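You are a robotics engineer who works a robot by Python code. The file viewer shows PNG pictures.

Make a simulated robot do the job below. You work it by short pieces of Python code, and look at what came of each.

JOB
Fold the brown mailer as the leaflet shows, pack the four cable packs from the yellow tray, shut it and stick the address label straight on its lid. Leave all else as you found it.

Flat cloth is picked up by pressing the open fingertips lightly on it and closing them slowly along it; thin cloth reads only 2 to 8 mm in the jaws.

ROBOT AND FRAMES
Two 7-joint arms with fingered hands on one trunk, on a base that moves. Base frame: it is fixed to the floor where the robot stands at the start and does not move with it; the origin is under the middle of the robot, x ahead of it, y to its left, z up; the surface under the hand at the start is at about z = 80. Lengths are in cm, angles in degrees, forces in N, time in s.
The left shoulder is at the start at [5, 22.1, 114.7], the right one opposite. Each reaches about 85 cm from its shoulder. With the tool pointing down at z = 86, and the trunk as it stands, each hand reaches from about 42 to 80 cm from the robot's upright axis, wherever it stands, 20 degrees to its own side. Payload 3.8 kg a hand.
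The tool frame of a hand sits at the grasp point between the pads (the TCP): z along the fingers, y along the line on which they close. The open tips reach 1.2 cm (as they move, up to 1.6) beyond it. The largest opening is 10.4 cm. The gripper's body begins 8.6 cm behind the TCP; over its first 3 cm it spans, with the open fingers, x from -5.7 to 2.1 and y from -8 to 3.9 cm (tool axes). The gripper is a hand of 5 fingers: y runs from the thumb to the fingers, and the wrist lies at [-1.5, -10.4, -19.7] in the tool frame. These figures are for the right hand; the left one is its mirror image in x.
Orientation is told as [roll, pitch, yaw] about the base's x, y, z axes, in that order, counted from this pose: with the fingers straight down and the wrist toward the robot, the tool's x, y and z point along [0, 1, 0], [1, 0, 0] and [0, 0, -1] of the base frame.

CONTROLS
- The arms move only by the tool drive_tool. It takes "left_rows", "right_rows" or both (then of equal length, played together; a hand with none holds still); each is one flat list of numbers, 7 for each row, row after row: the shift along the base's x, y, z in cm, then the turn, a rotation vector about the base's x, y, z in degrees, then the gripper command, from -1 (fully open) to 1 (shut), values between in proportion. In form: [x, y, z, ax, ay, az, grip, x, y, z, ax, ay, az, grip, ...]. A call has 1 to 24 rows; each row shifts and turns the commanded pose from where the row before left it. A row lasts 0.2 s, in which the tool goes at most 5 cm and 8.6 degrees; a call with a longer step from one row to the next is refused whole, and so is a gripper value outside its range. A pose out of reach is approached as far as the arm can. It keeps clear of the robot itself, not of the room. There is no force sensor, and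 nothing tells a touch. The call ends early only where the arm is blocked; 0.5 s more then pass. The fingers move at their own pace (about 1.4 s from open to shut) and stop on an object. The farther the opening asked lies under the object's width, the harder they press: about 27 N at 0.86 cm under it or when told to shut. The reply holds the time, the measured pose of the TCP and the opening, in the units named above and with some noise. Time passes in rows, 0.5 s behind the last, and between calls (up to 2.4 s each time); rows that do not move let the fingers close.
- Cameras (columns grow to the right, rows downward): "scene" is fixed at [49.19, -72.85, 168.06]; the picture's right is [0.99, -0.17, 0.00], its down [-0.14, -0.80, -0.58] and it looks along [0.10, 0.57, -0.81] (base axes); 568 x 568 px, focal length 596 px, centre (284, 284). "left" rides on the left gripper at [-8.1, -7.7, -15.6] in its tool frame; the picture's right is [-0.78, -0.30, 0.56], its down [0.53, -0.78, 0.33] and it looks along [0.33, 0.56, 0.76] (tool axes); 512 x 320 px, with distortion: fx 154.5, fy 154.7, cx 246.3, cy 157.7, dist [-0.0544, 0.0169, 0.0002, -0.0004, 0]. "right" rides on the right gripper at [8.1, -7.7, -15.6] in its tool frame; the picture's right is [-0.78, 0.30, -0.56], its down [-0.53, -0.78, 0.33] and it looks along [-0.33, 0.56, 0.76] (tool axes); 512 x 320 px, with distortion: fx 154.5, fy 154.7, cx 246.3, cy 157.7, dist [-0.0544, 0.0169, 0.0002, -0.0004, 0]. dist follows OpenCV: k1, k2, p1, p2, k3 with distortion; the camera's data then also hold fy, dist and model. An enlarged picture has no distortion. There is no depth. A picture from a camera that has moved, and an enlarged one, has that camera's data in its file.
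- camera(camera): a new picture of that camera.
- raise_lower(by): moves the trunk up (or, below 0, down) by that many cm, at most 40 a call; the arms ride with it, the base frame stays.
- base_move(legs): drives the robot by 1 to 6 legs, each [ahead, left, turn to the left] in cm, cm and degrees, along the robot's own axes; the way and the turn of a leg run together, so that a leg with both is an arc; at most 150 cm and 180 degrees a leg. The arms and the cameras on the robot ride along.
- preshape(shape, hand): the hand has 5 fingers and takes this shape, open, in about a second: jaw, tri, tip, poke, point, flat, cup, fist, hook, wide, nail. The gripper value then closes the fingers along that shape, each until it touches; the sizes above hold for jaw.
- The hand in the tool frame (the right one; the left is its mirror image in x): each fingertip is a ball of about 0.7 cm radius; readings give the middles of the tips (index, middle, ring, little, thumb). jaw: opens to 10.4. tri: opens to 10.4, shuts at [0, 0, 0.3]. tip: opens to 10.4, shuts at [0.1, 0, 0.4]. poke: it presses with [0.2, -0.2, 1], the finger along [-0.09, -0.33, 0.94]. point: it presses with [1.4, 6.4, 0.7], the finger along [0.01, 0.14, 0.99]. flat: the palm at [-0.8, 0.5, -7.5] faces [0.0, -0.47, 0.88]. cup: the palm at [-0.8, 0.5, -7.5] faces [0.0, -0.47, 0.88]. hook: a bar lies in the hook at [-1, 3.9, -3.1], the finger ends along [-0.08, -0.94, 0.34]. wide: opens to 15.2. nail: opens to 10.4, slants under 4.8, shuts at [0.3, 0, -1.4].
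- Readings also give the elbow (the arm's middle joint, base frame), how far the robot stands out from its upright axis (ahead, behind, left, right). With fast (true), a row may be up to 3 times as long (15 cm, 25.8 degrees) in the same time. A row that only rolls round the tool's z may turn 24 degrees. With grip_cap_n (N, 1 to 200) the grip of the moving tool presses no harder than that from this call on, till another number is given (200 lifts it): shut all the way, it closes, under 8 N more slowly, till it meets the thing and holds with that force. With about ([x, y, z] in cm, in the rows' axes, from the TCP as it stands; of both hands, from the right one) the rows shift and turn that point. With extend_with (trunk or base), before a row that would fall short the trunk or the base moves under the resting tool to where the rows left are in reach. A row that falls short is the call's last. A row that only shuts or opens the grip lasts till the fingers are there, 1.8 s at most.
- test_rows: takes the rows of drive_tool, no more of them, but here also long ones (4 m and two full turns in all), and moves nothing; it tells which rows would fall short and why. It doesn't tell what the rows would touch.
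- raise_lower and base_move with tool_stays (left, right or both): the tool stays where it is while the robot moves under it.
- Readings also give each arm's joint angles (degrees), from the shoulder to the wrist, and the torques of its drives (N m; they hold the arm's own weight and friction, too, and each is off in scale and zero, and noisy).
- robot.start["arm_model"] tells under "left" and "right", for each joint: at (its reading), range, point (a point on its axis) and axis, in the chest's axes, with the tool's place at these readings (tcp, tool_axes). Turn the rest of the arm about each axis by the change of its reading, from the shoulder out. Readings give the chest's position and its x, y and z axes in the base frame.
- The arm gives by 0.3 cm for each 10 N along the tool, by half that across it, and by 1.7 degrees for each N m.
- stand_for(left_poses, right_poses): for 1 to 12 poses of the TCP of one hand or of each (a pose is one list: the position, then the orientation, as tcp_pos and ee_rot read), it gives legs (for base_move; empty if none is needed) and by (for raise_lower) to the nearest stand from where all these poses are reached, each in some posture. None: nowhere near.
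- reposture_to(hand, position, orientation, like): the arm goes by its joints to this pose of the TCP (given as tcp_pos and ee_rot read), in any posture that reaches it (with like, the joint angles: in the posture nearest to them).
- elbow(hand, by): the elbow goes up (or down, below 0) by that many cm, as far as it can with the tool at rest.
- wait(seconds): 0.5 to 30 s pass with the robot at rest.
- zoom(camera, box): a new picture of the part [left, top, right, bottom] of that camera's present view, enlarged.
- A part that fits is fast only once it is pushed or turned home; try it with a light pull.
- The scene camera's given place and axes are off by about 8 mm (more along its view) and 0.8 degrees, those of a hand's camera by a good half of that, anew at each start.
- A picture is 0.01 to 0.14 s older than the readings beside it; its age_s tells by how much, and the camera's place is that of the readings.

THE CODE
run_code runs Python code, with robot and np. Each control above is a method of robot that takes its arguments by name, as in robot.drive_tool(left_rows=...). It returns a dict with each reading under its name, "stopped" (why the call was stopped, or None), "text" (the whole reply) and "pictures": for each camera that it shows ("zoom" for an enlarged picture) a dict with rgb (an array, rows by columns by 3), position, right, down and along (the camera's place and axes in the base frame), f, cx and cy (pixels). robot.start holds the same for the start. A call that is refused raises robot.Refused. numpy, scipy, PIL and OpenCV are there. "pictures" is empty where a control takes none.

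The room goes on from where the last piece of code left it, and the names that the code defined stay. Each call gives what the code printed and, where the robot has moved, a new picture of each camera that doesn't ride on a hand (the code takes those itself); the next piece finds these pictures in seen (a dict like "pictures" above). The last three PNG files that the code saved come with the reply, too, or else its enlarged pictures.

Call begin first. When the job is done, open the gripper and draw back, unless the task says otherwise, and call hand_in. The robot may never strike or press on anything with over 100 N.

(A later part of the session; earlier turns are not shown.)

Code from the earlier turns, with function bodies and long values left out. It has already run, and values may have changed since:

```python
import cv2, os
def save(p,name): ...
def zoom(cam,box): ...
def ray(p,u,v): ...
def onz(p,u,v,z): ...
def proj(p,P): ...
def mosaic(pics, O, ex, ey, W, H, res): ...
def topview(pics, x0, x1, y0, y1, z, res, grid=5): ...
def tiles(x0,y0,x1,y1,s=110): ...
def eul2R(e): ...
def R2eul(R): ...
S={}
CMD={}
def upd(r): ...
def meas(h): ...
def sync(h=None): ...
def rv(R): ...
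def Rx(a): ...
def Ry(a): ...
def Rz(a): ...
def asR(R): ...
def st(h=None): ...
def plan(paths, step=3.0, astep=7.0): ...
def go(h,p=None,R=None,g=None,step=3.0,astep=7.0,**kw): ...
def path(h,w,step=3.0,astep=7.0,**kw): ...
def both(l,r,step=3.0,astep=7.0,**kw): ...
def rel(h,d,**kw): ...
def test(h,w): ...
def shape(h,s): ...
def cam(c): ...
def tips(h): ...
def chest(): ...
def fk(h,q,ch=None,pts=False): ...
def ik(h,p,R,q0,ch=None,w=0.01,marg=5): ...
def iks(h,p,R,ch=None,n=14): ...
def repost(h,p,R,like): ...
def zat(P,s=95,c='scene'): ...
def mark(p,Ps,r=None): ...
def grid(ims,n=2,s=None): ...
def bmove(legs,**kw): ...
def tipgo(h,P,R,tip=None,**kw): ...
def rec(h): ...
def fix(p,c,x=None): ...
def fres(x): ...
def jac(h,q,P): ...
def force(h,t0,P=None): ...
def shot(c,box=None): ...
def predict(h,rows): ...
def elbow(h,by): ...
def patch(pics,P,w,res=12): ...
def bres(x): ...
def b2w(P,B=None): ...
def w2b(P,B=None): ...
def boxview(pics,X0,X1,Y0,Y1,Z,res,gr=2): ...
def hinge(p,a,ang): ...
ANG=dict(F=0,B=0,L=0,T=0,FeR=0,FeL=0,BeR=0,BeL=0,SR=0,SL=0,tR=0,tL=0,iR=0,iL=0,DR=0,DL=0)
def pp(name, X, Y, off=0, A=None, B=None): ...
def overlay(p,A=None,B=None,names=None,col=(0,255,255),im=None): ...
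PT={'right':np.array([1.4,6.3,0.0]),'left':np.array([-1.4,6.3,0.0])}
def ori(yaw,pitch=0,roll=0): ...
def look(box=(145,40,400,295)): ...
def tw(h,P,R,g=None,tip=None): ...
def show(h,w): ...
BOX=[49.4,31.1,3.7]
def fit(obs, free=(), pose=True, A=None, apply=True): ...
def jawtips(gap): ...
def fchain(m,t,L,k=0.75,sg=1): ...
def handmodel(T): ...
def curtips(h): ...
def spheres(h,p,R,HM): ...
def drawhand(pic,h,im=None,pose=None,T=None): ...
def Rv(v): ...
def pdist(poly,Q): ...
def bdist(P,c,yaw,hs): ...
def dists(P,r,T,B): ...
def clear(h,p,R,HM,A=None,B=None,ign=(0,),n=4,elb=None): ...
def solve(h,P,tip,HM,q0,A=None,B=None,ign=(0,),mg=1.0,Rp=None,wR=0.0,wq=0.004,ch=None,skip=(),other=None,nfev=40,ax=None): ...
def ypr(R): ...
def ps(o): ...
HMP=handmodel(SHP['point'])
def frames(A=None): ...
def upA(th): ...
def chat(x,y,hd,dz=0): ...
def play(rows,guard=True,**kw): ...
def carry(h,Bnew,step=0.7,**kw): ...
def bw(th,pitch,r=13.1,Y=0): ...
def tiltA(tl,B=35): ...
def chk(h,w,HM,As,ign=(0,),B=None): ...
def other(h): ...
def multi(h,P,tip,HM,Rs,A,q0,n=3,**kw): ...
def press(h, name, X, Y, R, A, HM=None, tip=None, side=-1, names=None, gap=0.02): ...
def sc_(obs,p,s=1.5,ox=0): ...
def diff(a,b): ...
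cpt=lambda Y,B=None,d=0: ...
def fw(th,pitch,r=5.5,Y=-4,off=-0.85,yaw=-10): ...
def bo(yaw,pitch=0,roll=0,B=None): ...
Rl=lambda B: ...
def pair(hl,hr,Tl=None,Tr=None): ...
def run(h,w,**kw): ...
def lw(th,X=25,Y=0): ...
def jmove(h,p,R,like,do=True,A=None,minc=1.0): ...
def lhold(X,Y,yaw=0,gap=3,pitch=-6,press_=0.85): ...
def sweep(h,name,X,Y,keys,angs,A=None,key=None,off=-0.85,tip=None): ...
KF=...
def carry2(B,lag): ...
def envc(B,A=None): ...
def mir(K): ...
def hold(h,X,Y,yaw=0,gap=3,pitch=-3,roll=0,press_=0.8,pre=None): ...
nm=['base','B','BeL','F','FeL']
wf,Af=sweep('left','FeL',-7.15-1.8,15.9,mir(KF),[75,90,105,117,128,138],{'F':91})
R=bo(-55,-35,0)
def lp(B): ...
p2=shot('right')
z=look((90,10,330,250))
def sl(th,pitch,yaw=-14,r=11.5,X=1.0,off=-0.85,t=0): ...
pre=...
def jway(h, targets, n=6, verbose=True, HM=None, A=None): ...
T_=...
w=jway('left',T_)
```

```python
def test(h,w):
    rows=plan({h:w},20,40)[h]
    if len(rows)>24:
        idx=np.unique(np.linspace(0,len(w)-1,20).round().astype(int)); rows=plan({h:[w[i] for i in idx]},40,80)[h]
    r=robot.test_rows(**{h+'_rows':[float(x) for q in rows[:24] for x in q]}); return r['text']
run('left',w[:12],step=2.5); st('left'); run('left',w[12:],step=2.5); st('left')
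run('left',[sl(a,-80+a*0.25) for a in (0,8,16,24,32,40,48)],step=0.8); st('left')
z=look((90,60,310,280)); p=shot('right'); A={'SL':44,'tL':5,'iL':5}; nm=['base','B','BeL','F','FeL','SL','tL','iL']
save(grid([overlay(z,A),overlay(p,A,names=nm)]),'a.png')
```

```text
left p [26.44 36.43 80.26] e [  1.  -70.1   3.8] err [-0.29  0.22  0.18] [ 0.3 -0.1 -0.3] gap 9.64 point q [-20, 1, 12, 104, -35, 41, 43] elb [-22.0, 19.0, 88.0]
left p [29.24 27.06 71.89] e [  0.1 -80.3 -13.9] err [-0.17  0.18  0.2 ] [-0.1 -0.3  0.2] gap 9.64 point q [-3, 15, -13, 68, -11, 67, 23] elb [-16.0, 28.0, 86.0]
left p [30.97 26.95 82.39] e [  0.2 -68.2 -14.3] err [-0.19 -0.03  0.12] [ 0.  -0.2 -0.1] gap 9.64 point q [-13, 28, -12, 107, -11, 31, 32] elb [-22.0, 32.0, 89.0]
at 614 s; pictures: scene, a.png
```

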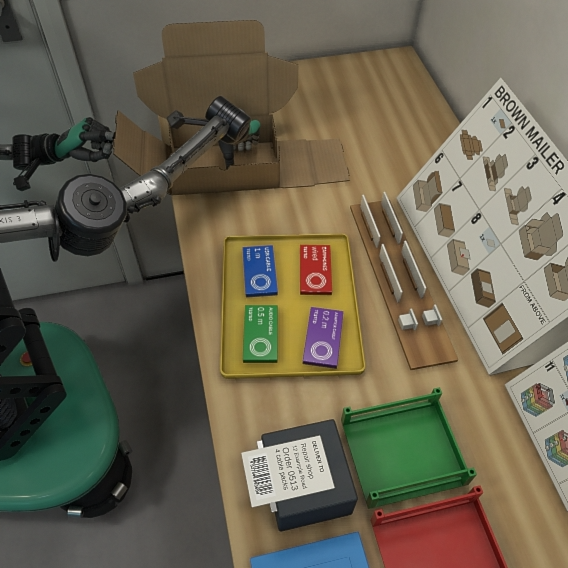

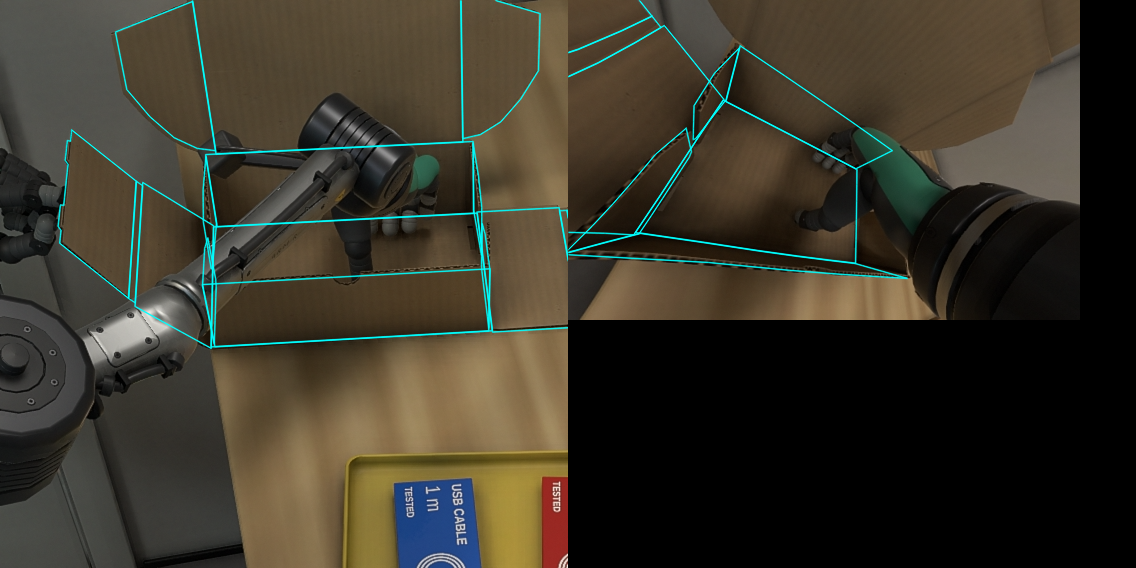

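```python
path('left',[sl(a,-80+a*0.25) for a in (36,24,12)],step=1.2)
rel('right',[0,0,2.5],step=1); R=bo(-10,-2); H=b2w([0.6,-4.8,0]); chk('right',[(H+[0,0,1.5],R)],handmodel(curtips('right')),None,(0,1,2,3,4))
run('right',[(H+[0,0,2.8],R)],step=1); t0=np.array(S['right_joint torques']); go('right',H+[0,0,0.45],step=0.3); st('right'); print(force('right',t0,meas('right')[0]).round(1))
ROLL=[(48,10,-68),(60,14,-65),(72,20,-62),(82,28,-58),(89,42,-50),(89,60,-42),(88,80,-32),(85,100,-22),(80,122,-12),(77,140,-5)]
WA=[];AA=[]
for s_,t,pt in ROLL:
    A={'SL':s_,'tL':t/2,'iL':t/2}; R=bo(-92,pt,0); x=tw('left',pp('iL',-1.0,19.1+4.3,-0.85,A),R); WA.append(x); AA.append(A)
    print(s_,t,w2b(x[0]+R@PT['left']).round(1),clear('left',x[0],R,HMP,A,None,(0,),3),pair(x,CMD['right']))
show('left',WA); print(test('left',WA))
```

```text
0 [(0.1, 'BeR', 3.2), (0.7, 'B', 1.2), (1.2, 'F', 4.2)]
right p [57.11 23.2  81.49] e [ 0.  -1.6 76.3] err [-0.34  0.22  1.04] [-0.4  0.1  0.2] gap 6.21 jaw q [81, -4, -62, 16, 86, -53, -50] elb [29.0, -6.0, 107.0]
[ 0.5 -1.  12.7]
48 10 [-1.  19.5  9.2] [(1.1, 'iL', 0.1), (5.3, 'tL', 0.1), (5.9, 'SL', 0.1)] (np.float64(14.4), np.float64(0.0), np.float64(7.0))
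60 14 [-1.  17.1 10.8] [(1.4, 'iL', 0.1), (5.1, 'tL', 0.1), (5.8, 'SL', 0.1)] (np.float64(11.7), np.float64(0.0), np.float64(7.0))
72 20 [-1.  14.3 11.9] [(1.7, 'iL', 0.1), (4.5, 'tL', 4.0), (4.9, 'DL', 3.2)] (np.float64(9.0), np.float64(0.0), np.float64(7.0))
82 28 [-1.  11.6 12.2] [(1.9, 'iL', 0.1), (3.0, 'DL', 3.2), (3.6, 'tL', 4.1)] (np.float64(6.9), np.float64(0.0), np.float64(7.0))
89 42 [-1.   9.  11.7] [(1.9, 'iL', 0.1), (2.1, 'DL', 3.2), (2.6, 'tL', 4.1)] (np.float64(5.7), np.float64(0.0), np.float64(7.0))
89 60 [-1.   7.9 10.8] [(1.6, 'DL', 5.0), (1.9, 'iL', 4.1), (1.9, 'tL', 4.1)] (np.float64(5.3), np.float64(0.1), np.float64(7.0))
88 80 [-1.   7.1  9.5] [(1.2, 'iL', 4.0), (1.2, 'tL', 4.0), (1.3, 'SL', 4.1)] (np.float64(5.3), np.float64(0.1), np.float64(7.0))
85 100 [-1.   7.1  8.2] [(0.7, 'iL', 4.0), (0.7, 'tL', 4.0), (0.8, 'SL', 4.1)] (np.float64(5.4), np.float64(0.2), np.float64(7.0))
80 122 [-1.   7.7  6.8] [(0.2, 'iL', 4.0), (0.2, 'tL', 4.0), (0.4, 'SL', 4.1)] (np.float64(5.9), np.float64(0.2), np.float64(7.0))
77 140 [-1.   8.4  5.5] [(-0.4, 'iL', 4.0), (-0.4, 'tL', 4.0), (-0.1, 'SL', 4.0)] (np.float64(6.5), np.float64(0.2), np.float64(7.0))
1 0.0 elb [-23.  26.  88.] wr [ 9. 28. 81.] [-18.  17. -11. 112. -12.  24.  23.]
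3 0.0 elb [-19.  29.  87.] wr [13. 28. 86.] [ -9.  21. -16. 116. -11.   6.  26.]
5 0.0 elb [-14.  34.  88.] wr [18. 28. 92.] [  5.  28. -24. 117.  -3. -16.  27.]
7 0.0 elb [-9. 38. 90.] wr [21. 28. 97.] [ 18.  32. -30. 118.  13. -41.  22.]
9 0.0 elb [-4. 39. 91.] wr [ 25.  27. 103.] [ 31.  30. -33. 116.  25. -67.  19.]
10 0.0 elb [-2. 38. 92.] wr [ 26.  27. 104.] [ 34.  29. -34. 114.  29. -75.  18.]
every row is in reach
left fingertips at the last pose, as now bent (base frame): [[43.8, 22.4, 85.6], [36.7, 25.6, 90.7], [36.6, 27.1, 91.3], [36.7, 28.3, 91.7], [40.5, 22.4, 88.1]]
at 620 s; pictures: scene
```

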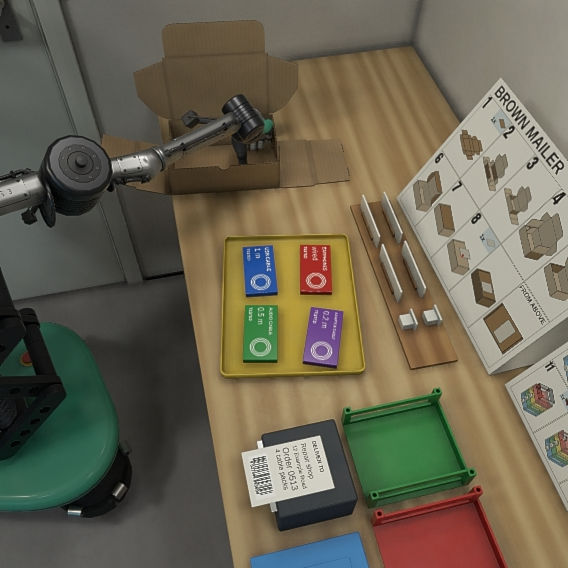

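```python
run('left',[sl(a,-80+a*0.25) for a in (24,36)]+WA[:4],step=0.8,astep=4); z1=look((110,70,290,250)); p1=shot('right')
run('left',WA[4:6],step=0.6,astep=4); z2=look((110,70,290,250)); p2=shot('right'); st('left')
save(grid([overlay(z1,AA[3],names=nm),overlay(z2,AA[5],names=nm)]),'a.png'); save(grid([overlay(p1,AA[3],names=nm),overlay(p2,AA[5],names=nm)]),'b.png')
```

```text
left p [39.9  24.17 86.77] e [  0.2 -42.3  -6.4] err [-0.3   0.04  0.19] [ 0.1 -0.3 -0.3] gap 0.0 point q [13, 35, -30, 119, 1, -27, 32] elb [-12.0, 38.0, 90.0]
at 627 s; pictures: scene, a.png, b.png
```

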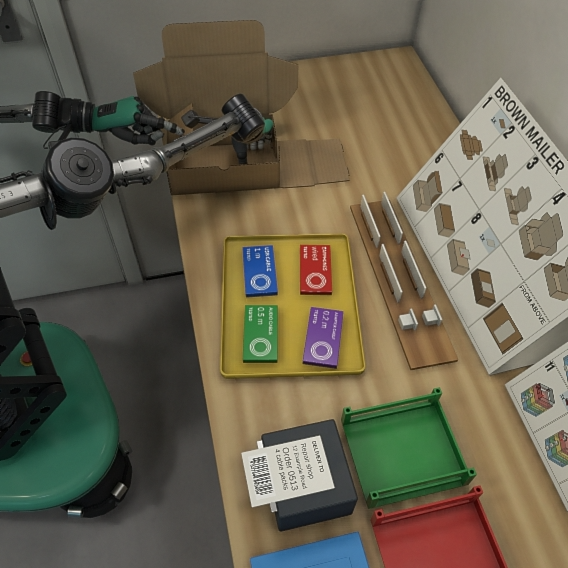

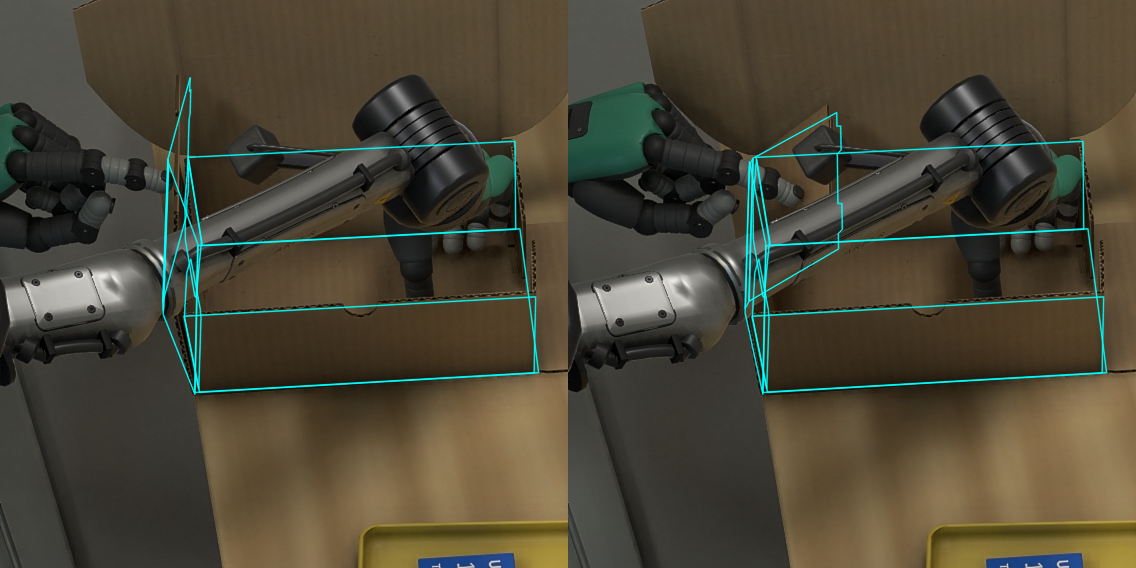

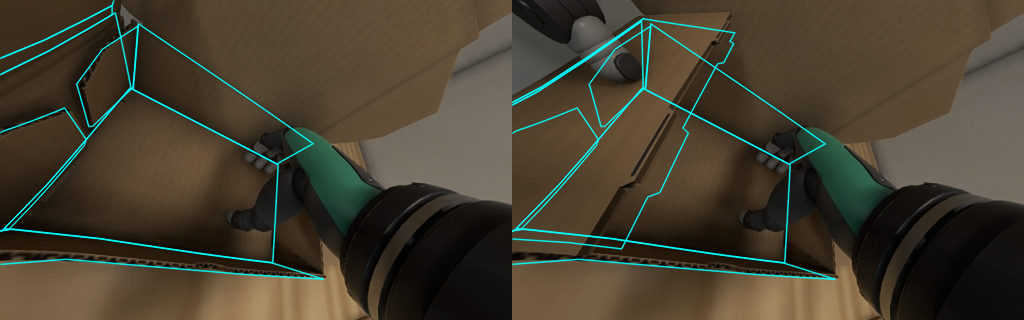

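```python
run('left',WA[6:8],step=0.5,astep=4); z1=look((110,70,290,250)); p1=shot('right')
run('left',WA[8:9],step=0.5,astep=4); z2=look((110,70,290,250)); p2=shot('right'); st('left')
save(grid([overlay(z1,AA[7],names=nm),overlay(z2,AA[8],names=nm)]),'a.png'); save(grid([p1,p2,overlay(p1,AA[7],names=nm),overlay(p2,AA[8],names=nm)]),'b.png'); save(shot('left'),'c.png')
```

```text
left p [38.73 24.26 85.82] e [ -0.1 -12.8  -6.1] err [-0.13 -0.01  0.37] [-0.2 -0.8 -0.2] gap 0.01 point q [36, 37, -40, 117, 28, -64, 26] elb [-4.0, 42.0, 94.0]
at 631 s; pictures: scene, a.png, b.png, c.png
```

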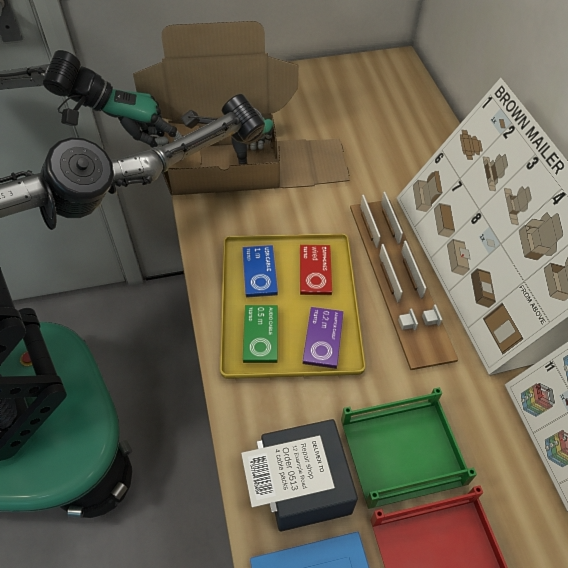

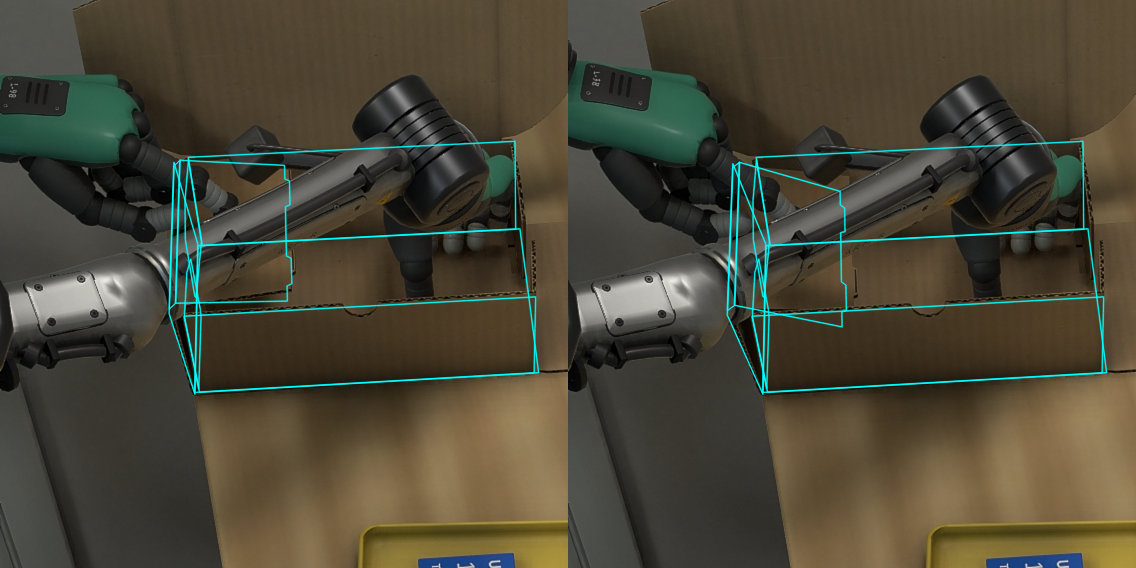

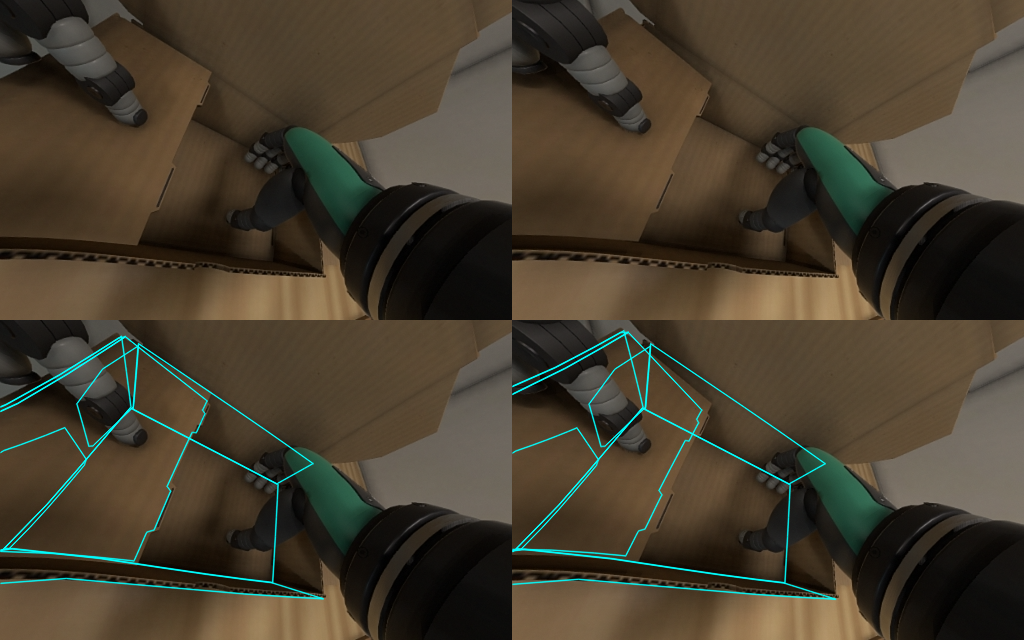

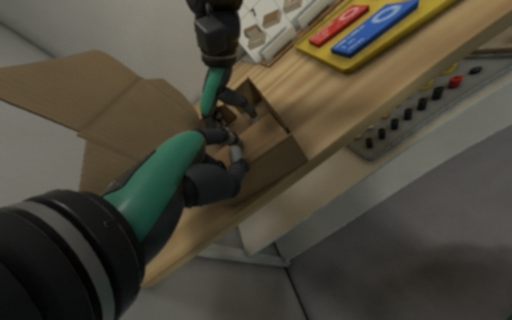

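```python
print(S['left_fingertips'])
path('left',WA[::-1][2:8],step=1.0,astep=6); path('left',[(CMD['left'][0]+[-4,0,0],None)],step=1.5); st('left')
z=look((110,70,290,250)); p=shot('right'); save(grid([cv2.resize(z['rgb'],None,fx=1.5,fy=1.5,interpolation=cv2.INTER_CUBIC)],1),'a.png'); save(cv2.resize(p['rgb'],None,fx=1.5,fy=1.5),'b.png')
```

```text
[[-1.45, 6.52, -0.1], [1.03, -0.79, -5.71], [2.43, -0.98, -6.42], [3.74, -0.9, -6.74], [-1.68, 3.11, -2.64]]
left p [31.17 24.44 86.55] e [ -0.1 -62.1  -6.2] err [-0.32  0.05  0.21] [-0.1 -0.1 -0.4] gap 0.0 point q [-19, 23, -12, 123, -14, 9, 29] elb [-24.0, 28.0, 89.0]
at 637 s; pictures: scene, a.png, b.png
```

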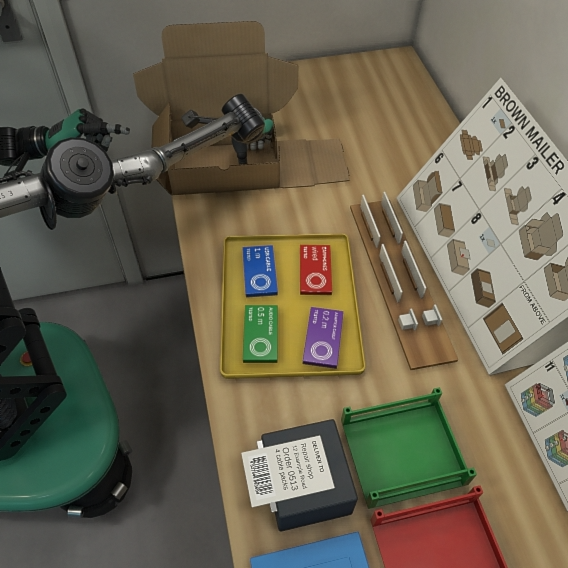

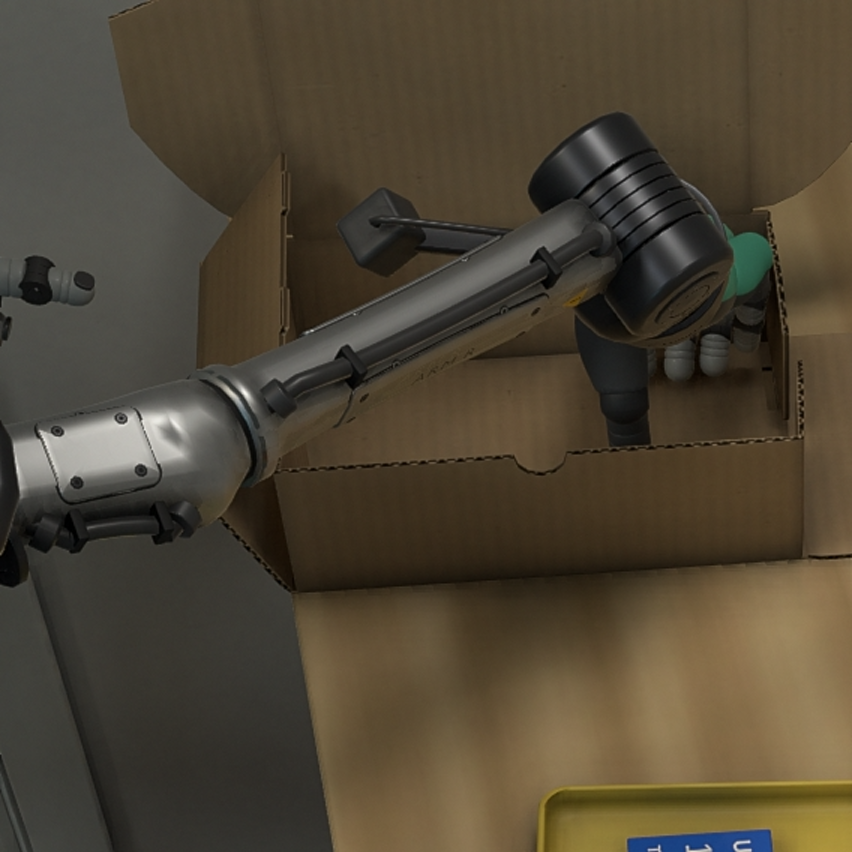

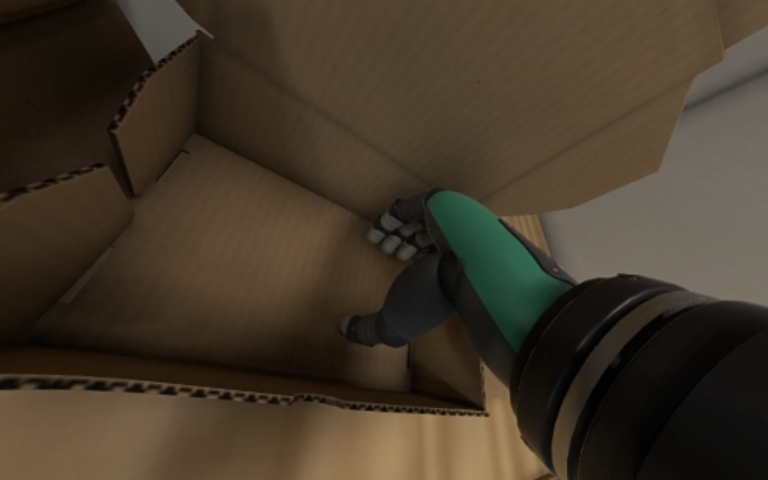

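```python
fit(sc_([('iL',6.6,26,282,154),('tL',6.9,18.8,202,264),('F',-14.2,11,277,472),('F',-14.2,-11,801,437),('F',-7.15,11,297,592),('F',-7.15,-11,803,558),('DL',25.4,16.3,109,17),('B',14.28,-11,768,211)],z),free=['SL','tL','iL','F','B'],A={'SL':55,'tL':35,'iL':35})
def pinchpose(h,n,S_,t,ht,rf,X0,oT=0.85,oF=0.85,thumb_out=True):
    s=1 if n=='L' else -1; A={'S'+n:S_,'t'+n:t/2,'i'+n:t/2}
    Po=pp('S'+n,X0,s*(11.3+ht),-oT,A); Pi=pp('i'+n,X0,s*(19.1+rf),-oF,A)
    a,b=(Po,Pi) if thumb_out else (Pi,Po)
    y=b-a; d=np.linalg.norm(y); y/=d; xb=Rz(BOX[2])[:,0]; z=np.cross(xb,y); z=z if z[2]<0 else -z; x=np.cross(y,z); R=np.c_[x,y,z]
    gap=float(np.clip(d-1.5,0,10.4)); return ((a+b)/2-0.3*z,R,1-gap/5.2),A,gap
PK=[(50,55,4.5,4.5,1.6,2.0),(58,68,4.5,4.5,0.85,1.6),(70,68,4.3,4.5,.85,1.4),(80,70,4.0,4.5,.85,1.2),(89,80,3.8,4.5,.85,.85),(89,100,3.6,4.5,.85,.85),(89,120,3.4,4.5,.85,.85),(90,140,3.2,4.6,.85,.85),(90,158,3.0,4.7,.85,.85),(90,172,2.8,4.7,.85,.85)]
WP=[];AP=[]
for S_,t,ht,rf,oT,oF in PK:
    x,A,gap=pinchpose('left','L',S_,t,ht,rf,-1.5,oT,oF); WP.append(x); AP.append(A)
    print(S_,t,round(gap,1),ypr(x[1]).round(),clear('left',x[0],x[1],handmodel(jawtips(gap)),A,None,(0,1,2,4),3),pair(x,CMD['right'],jawtips(gap)))
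show('left',WP)
```

```text
fit [52.51 22.55 87.02] {'SL': np.float64(64.3), 'tL': np.float64(32.0), 'iL': np.float64(31.4), 'F': np.float64(89.9), 'B': np.float64(84.5)} res [-0.03  0.06  0.06 -0.01 -0.04 -0.01  0.05  0.    0.09 -0.01 -0.1  -0.04
  0.03 -0.01 -0.05  0.05]
50 55 7.2 [177. -81.   0.] [(-5.5, 'table', 6.0), (-5.0, 'base', 6.0), (-2.1, 'B', 7.0)] (np.float64(-4.8), np.float64(6.0), np.float64(4.0))
58 68 6.5 [ -3. -85.   0.] [(1.9, 'table', 4.1), (2.2, 'SL', 4.1), (2.4, 'iL', 3.0)] (np.float64(8.0), np.float64(0.0), np.float64(7.0))
70 68 6.5 [ -3. -73.   0.] [(2.2, 'SL', 4.1), (2.2, 'iL', 3.0), (2.4, 'table', 4.1)] (np.float64(6.1), np.float64(0.0), np.float64(7.0))
80 70 6.6 [ -3. -62.  -0.] [(2.0, 'iL', 3.0), (2.2, 'SL', 4.1), (2.7, 'table', 4.1)] (np.float64(4.7), np.float64(0.1), np.float64(7.0))
89 80 6.3 [ -3. -46.  -0.] [(1.6, 'iL', 3.0), (2.2, 'SL', 4.1), (2.6, 'FeL', 4.1)] (np.float64(3.5), np.float64(0.2), np.float64(7.0))
89 100 5.7 [ -3. -35.   0.] [(1.3, 'iL', 3.0), (2.1, 'SL', 4.1), (2.5, 'FeL', 4.1)] (np.float64(3.5), np.float64(0.2), np.float64(7.0))
89 120 4.8 [ -3. -25.  -0.] [(1.1, 'iL', 3.0), (1.9, 'SL', 4.1), (2.4, 'FeL', 4.1)] (np.float64(3.6), np.float64(5.0), np.float64(7.0))
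90 140 3.7 [ -3. -13.  -0.] [(0.9, 'iL', 3.0), (1.8, 'SL', 4.1), (2.2, 'FeL', 4.1)] (np.float64(3.0), np.float64(5.0), np.float64(7.0))
90 158 2.5 [-3. -3.  0.] [(0.7, 'iL', 3.0), (1.6, 'SL', 4.1), (2.0, 'FeL', 4.1)] (np.float64(3.1), np.float64(5.0), np.float64(7.0))
90 172 1.5 [-3.  3.  0.] [(0.5, 'iL', 3.0), (1.4, 'BeL', 3.0), (1.4, 'SL', 4.1)] (np.float64(3.4), np.float64(5.0), np.float64(7.0))
1 0.01 elb [-18.  41.  93.] wr [14. 37. 86.] [  1.  46. -23. 109. -12.  29.  55.]
3 0.01 elb [-9. 43. 94.] wr [23. 44. 85.] [ 27.  44. -38.  84. -20.  61.  75.]
5 0.01 elb [ 4. 38. 95.] wr [34. 45. 83.] [ 50.  25. -48.  46. -26.  99.  83.]
7 5.17 elb [ 10.  38. 101.] wr [38. 43. 86.] [ 70.  22. -90.  37.  -0. 107.  77.]
9 11.88 elb [ 11.  38. 104.] wr [40. 40. 89.] [  76.   22. -100.   43.   -0.  107.   78.]
11 18.45 elb [ 14.  37. 110.] wr [43. 34. 95.] [  93.   15. -125.   51.   -0.  107.   61.]
13 18.82 elb [ 14.  36. 110.] wr [43. 34. 95.] [  93.   15. -124.   50.   -0.  107.   60.]
15 12.94 elb [ 11.  38. 102.] wr [40. 39. 88.] [ 74.  21. -94.  42.   0. 107.  75.]
17 6.94 elb [ 10.  37. 100.] wr [38. 42. 84.] [ 66.  19. -82.  34.   0. 107.  72.]
19 1.22 elb [ 9. 35. 97.] wr [36. 43. 80.] [ 60.  16. -71.  26.   0. 107.  64.]
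21 0.01 elb [-1. 41. 95.] wr [28. 40. 79.] [ 44.  35. -63.  63.   9.  76.  47.]
23 0.01 elb [-9. 40. 91.] wr [21. 34. 79.] [ 23.  38. -47.  87.  20.  52.  19.]
25 0.0 elb [-14.  30.  86.] wr [18. 24. 79.] [  3.  20. -30.  97.  25.  41. -12.]
27 0.01 elb [-14.  26.  85.] wr [19. 24. 88.] [ -0.  11. -20. 111.  22.  -1. -15.]
29 0.0 elb [-10.  23.  85.] wr [21. 24. 93.] [  4.   3. -17. 114.  14. -28. -11.]
31 0.0 elb [-5. 22. 86.] wr [25. 24. 99.] [ 14.  -1. -17. 113.   7. -56.  -6.]
33 0.0 elb [ 1. 23. 88.] wr [ 31.  24. 103.] [ 27.  -5. -17. 103.   4. -82.  -4.]
34 0.0 elb [ 3. 23. 89.] wr [ 32.  24. 103.] [ 30.  -5. -17. 100.   4. -88.  -3.]
at 637 s; pictures: none, as the robot has not moved
```

```python
PK=[(66,64,4.5,4.5,1.8,2.2),(70,66,4.4,4.5,.85,1.8),(80,70,4.0,4.5,.85,1.3),(89,80,3.8,4.5,.85,.85),(89,100,3.6,4.5,.85,.85),(89,120,3.4,4.5,.85,.85),(90,140,3.2,4.6,.85,.85),(90,158,3.0,4.7,.85,.85),(90,172,2.8,4.7,.85,.85)]
WP=[];AP=[]
for S_,t,ht,rf,oT,oF in PK:
    x,A,gap=pinchpose('left','L',S_,t,ht,rf,-1.5,oT,oF); WP.append(x); AP.append(A)
pre=[(WP[0][0]-5*WP[0][1][:,2],WP[0][1],WP[0][2])]; print(ypr(WP[0][1]),WP[0][2])
chk('left',pre+WP[:1],handmodel(jawtips(8.3)),None,())
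shape('left','jaw'); run('left',pre,step=2); run('left',WP[:1],step=1); z0=look((110,70,290,250))
run('left',WP[1:5],step=0.4,astep=3); st('left'); z1=look((110,70,290,250)); p1=shot('right')
run('left',WP[5:7],step=0.4,astep=3); st('left'); z2=look((110,70,290,250)); p2=shot('right')
save(grid([overlay(z1,AP[4],names=nm),overlay(z2,AP[6],names=nm)]),'a.png'); save(grid([p1,p2,overlay(p1,AP[4],names=nm),overlay(p2,AP[6],names=nm)]),'b.png')
```

```text
[-2.97956655e+00 -7.78486468e+01  2.16675288e-14] -0.4147033901028365
0 [(5.1, 'SL', 4.0), (5.1, 'tL', 4.0), (5.5, 'iL', 4.0)]
1 [(1.2, 'SL', 4.0), (1.2, 'iL', 1.0), (2.2, 'table', 4.0)]
left p [42.7  21.64 86.37] e [ -0.1 -35.3  -3. ] err [-0.28  0.09  0.34] [-0.1 -0.1 -0.1] gap 4.91 jaw q [20, 25, -34, 115, 1, -41, 28] elb [-7.0, 35.0, 88.0]
left p [42.46 21.57 84.78] e [ -0.2 -13.5  -3. ] err [-0.3   0.01  0.56] [-0.2 -0.2 -0.1] gap 3.64 jaw q [34, 23, -37, 109, 18, -66, 22] elb [-1.0, 36.0, 90.0]
at 647 s; pictures: scene, a.png, b.png
```

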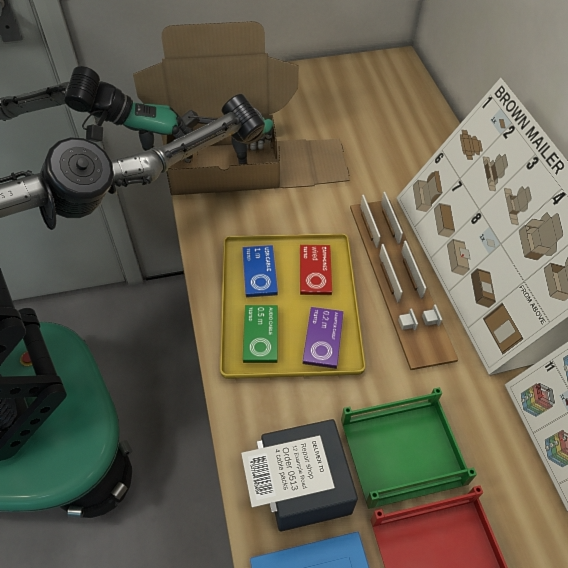

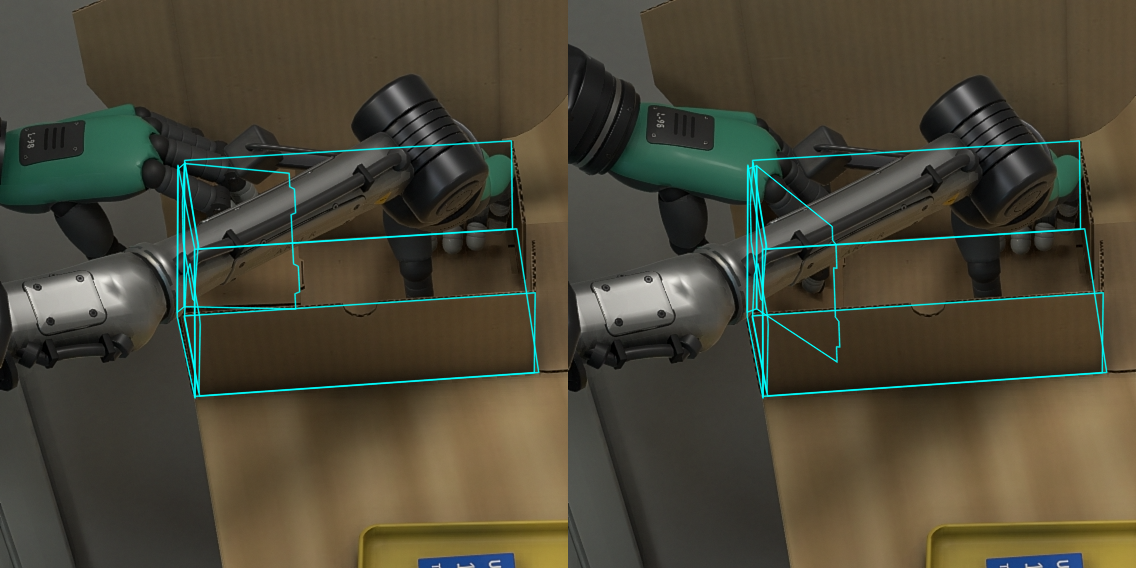

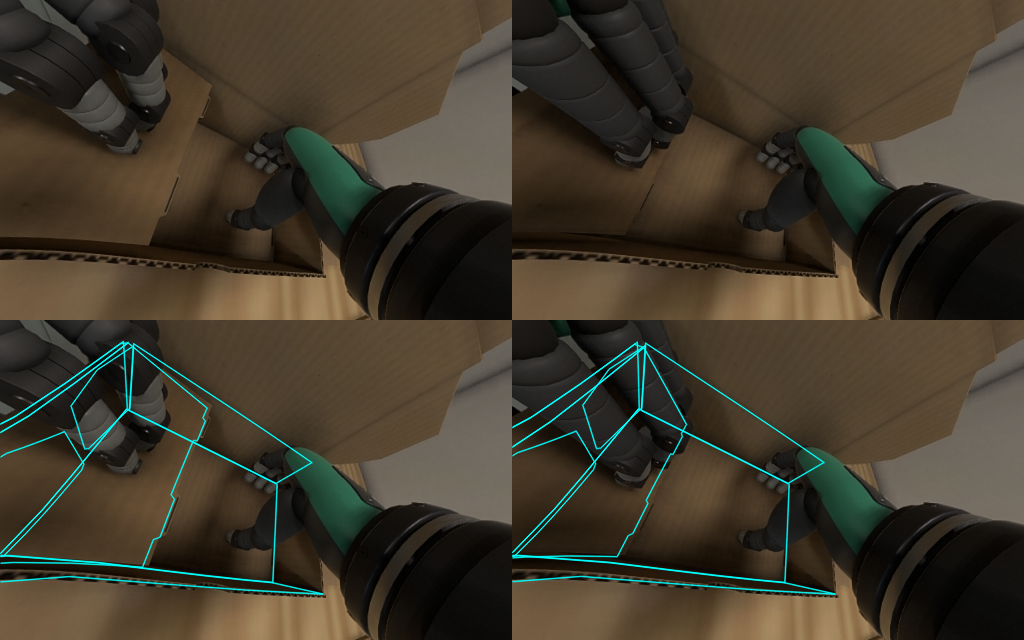

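```python
run('left',WP[7:],step=0.3,astep=2); st('left'); p1=shot('right'); print(w2b(tips('left')).round(2))
go('left',g=1,grip_cap_n=27); upd(robot.wait(seconds=0.6)); st('left'); p2=shot('right'); print(w2b(tips('left')).round(2))
A={'SL':90,'tL':90,'iL':90}
z2=look((110,70,290,250)); save(overlay(z2,A,names=nm),'a.png')
save(grid([p1,p2,overlay(p1,AP[8],names=nm),overlay(p2,A,names=nm)]),'b.png')
save(shot('right',[0,60,256,280]),'c.png')
```

```text
left p [41.86 21.77 84.05] e [-0.2  1.7 -3.2] err [0.06 0.16 0.89] [-0.3 -1.  -0.2] gap 2.24 jaw q [42, 18, -38, 101, 26, -82, 19] elb [4.0, 35.0, 92.0]
[[-1.96  8.88  3.74]
 [-0.3   8.78  3.74]
 [ 1.34  8.8   4.01]
 [ 2.94  8.9   5.12]
 [-1.51 12.13  3.89]]
left p [41.76 21.7  84.02] e [-0.1  2.1 -3.4] err [-0.04  0.09  0.86] [-0.1 -0.6 -0.4] gap 1.96 jaw q [43, 18, -38, 101, 26, -82, 19] elb [4.0, 35.0, 92.0]
[[-1.95  9.13  3.7 ]
 [-0.34  8.95  3.55]
 [ 1.41  9.02  4.05]
 [ 2.77  9.09  5.21]
 [-1.48 12.12  3.9 ]]
at 650 s; pictures: scene, a.png, b.png, c.png
```

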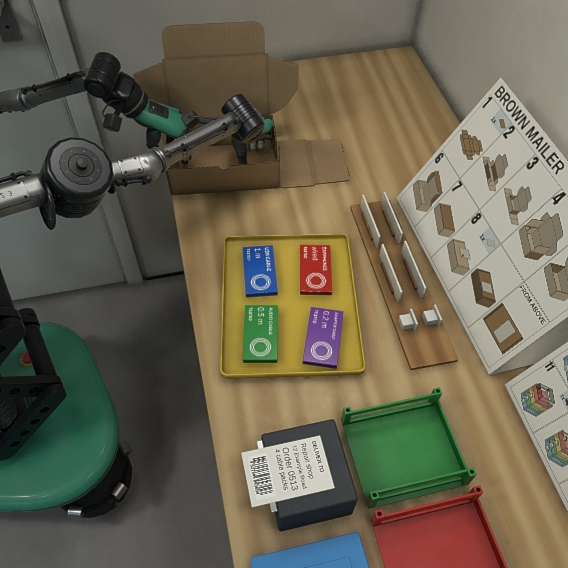

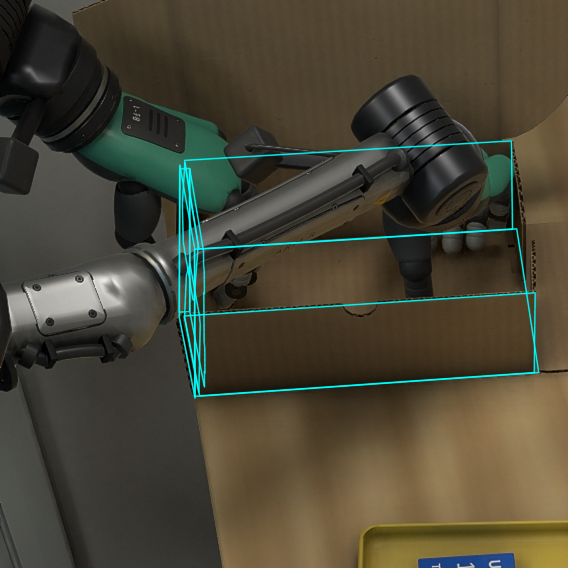

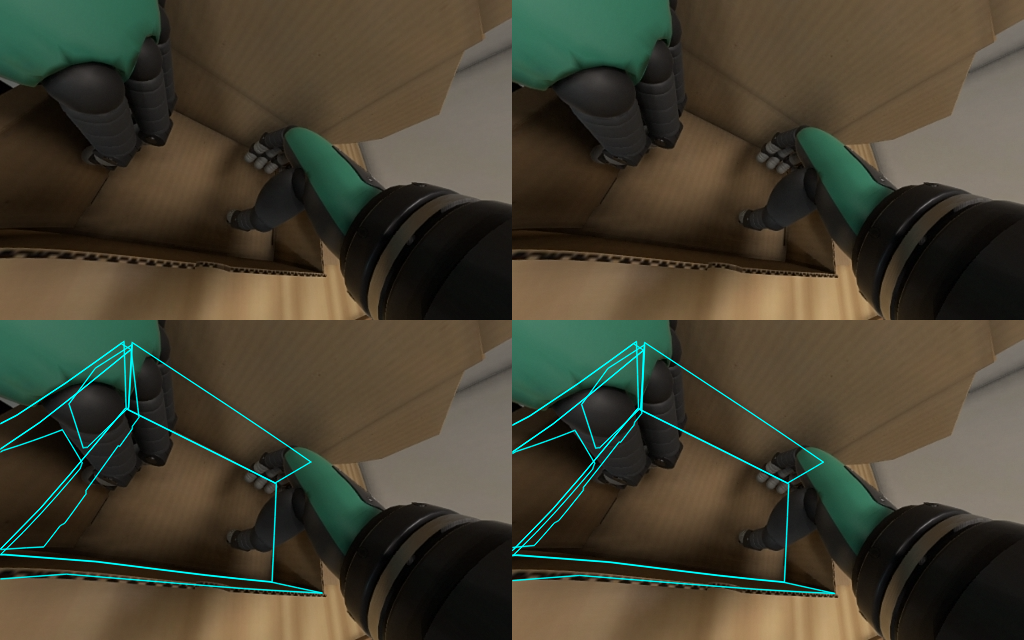

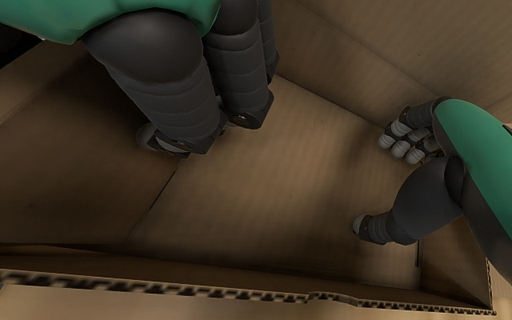

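```python
for i in range(4):
    rel('left',[0,0,0.3],step=0.3); print(S['left_finger_gap'],(meas('left')[0]-CMD['left'][0]).round(2),w2b(tips('left'))[[0,1,4]].round(2).tolist())
    if S['left_finger_gap']<1.0: break
p2=shot('right'); save(grid([shot('right',[0,60,256,280]),overlay(p2,A,names=nm)]),'b.png')
```

```text
1.85 [-0.09  0.03  0.63] [[-2.01, 9.18, 3.77], [-0.41, 9.0, 3.62], [-1.54, 12.17, 3.98]]
1.81 [-0.11  0.06  0.37] [[-2.06, 9.21, 3.79], [-0.32, 9.07, 3.69], [-1.51, 12.19, 4.02]]
1.76 [-0.03  0.03  0.03] [[-2.08, 9.13, 3.75], [-0.34, 8.99, 3.65], [-1.54, 12.11, 3.98]]
1.28 [-0.05 -0.08  0.21] [[-2.22, 9.25, 4.19], [-0.43, 9.29, 4.15], [-1.48, 12.03, 4.43]]
at 654 s; pictures: scene, b.png
```

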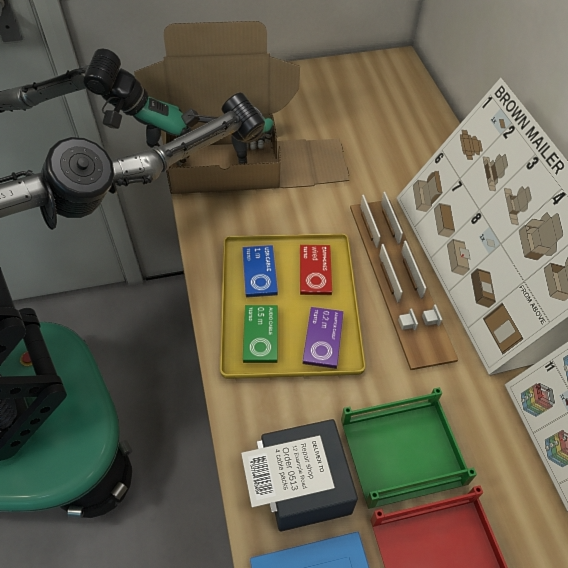

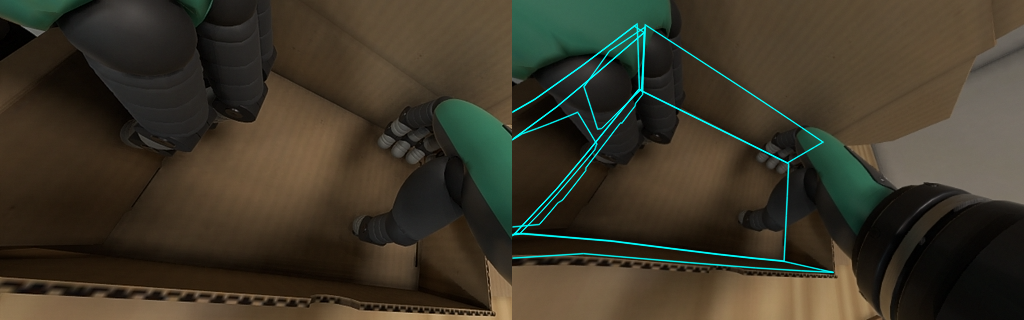

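```python
R=bo(-90,0,0)
go('left',b2w([-1.2,9.8,4.2]),R,g=1-3.4/5.2,step=0.3); upd(robot.wait(seconds=0.5))
go('left',b2w([-1.2,9.7,1.65]),R,step=0.3); st('left'); print(w2b(tips('left'))[[0,1,2,4]].round(2).tolist()); p1=shot('right',[0,60,256,280])
path('left',[(b2w([-1.2,y,1.65]),R,g) for y,g in((10.0,0.5),(10.3,0.62),(10.6,0.74),(10.8,0.85),(10.9,1))],step=0.15,grip_cap_n=200); upd(robot.wait(seconds=1.0))
st('left'); print(w2b(tips('left'))[[0,1,2,4]].round(2).tolist())
p2=shot('right',[0,60,256,280]); save(grid([p1,overlay(p2,A,names=nm)]),'b.png')
```

```text
left p [42.58 21.92 81.88] e [-0.3  0.1 -3.3] err [-0.18  0.06  0.23] [-0.3  0.1 -0.3] gap 3.51 jaw q [40, 18, -39, 99, 24, -76, 19] elb [3.0, 35.0, 92.0]
[[-1.64, 7.56, 1.5], [-0.05, 7.54, 1.42], [1.67, 7.41, 1.92], [-1.15, 12.41, 1.58]]
left p [41.34 22.02 81.89] e [ 0.  -0.1 -3.3] err [-0.22  0.1   0.24] [-0.  -0.1 -0.3] gap 0.95 jaw q [39, 20, -38, 102, 24, -77, 19] elb [2.0, 35.0, 91.0]
[[-1.66, 10.28, 1.54], [-0.02, 10.15, 1.63], [1.6, 9.92, 1.87], [-1.22, 12.05, 1.79]]
at 664 s; pictures: scene, b.png
```

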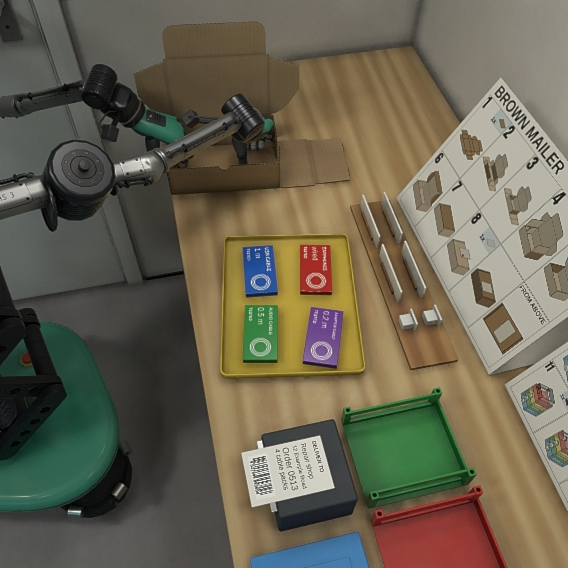

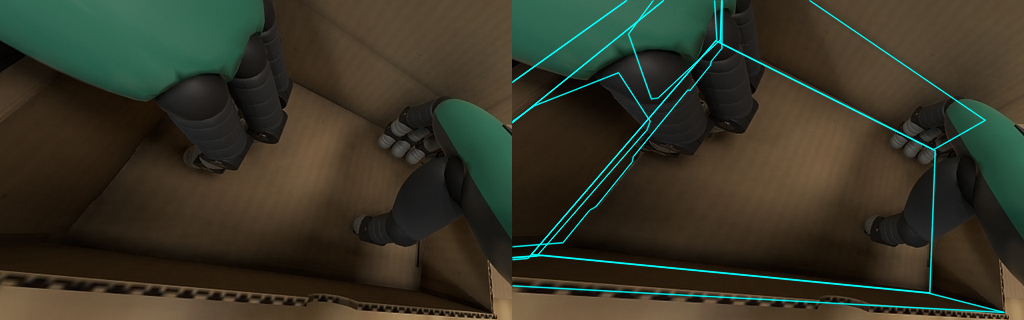

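```python
go('left',g=0.35); go('left',b2w([-1.2,10.9,10.5]),step=1.5); run('left',[(b2w([-1,19,12]),bo(-85,-25))],step=2); st('left')
ANG.update(SL=90,tL=90,iL=90)
p2=shot('right',[0,40,256,260]); save(grid([p2,overlay(p2,names=nm)]),'b.png'); z=look((130,90,290,250)); save(grid([z,overlay(z)]),'a.png')
save(shot('right',[0,130,160,230]),'c.png')
```

```text
left p [33.31 22.67 92.22] e [ -0.1 -25.1   1.9] err [-0.17  0.13  0.22] [-0.1 -0.1 -0.2] gap 3.43 jaw q [18, 35, -30, 139, 8, -69, 33] elb [-10.0, 39.0, 90.0]
at 668 s; pictures: scene, b.png, a.png, c.png
```

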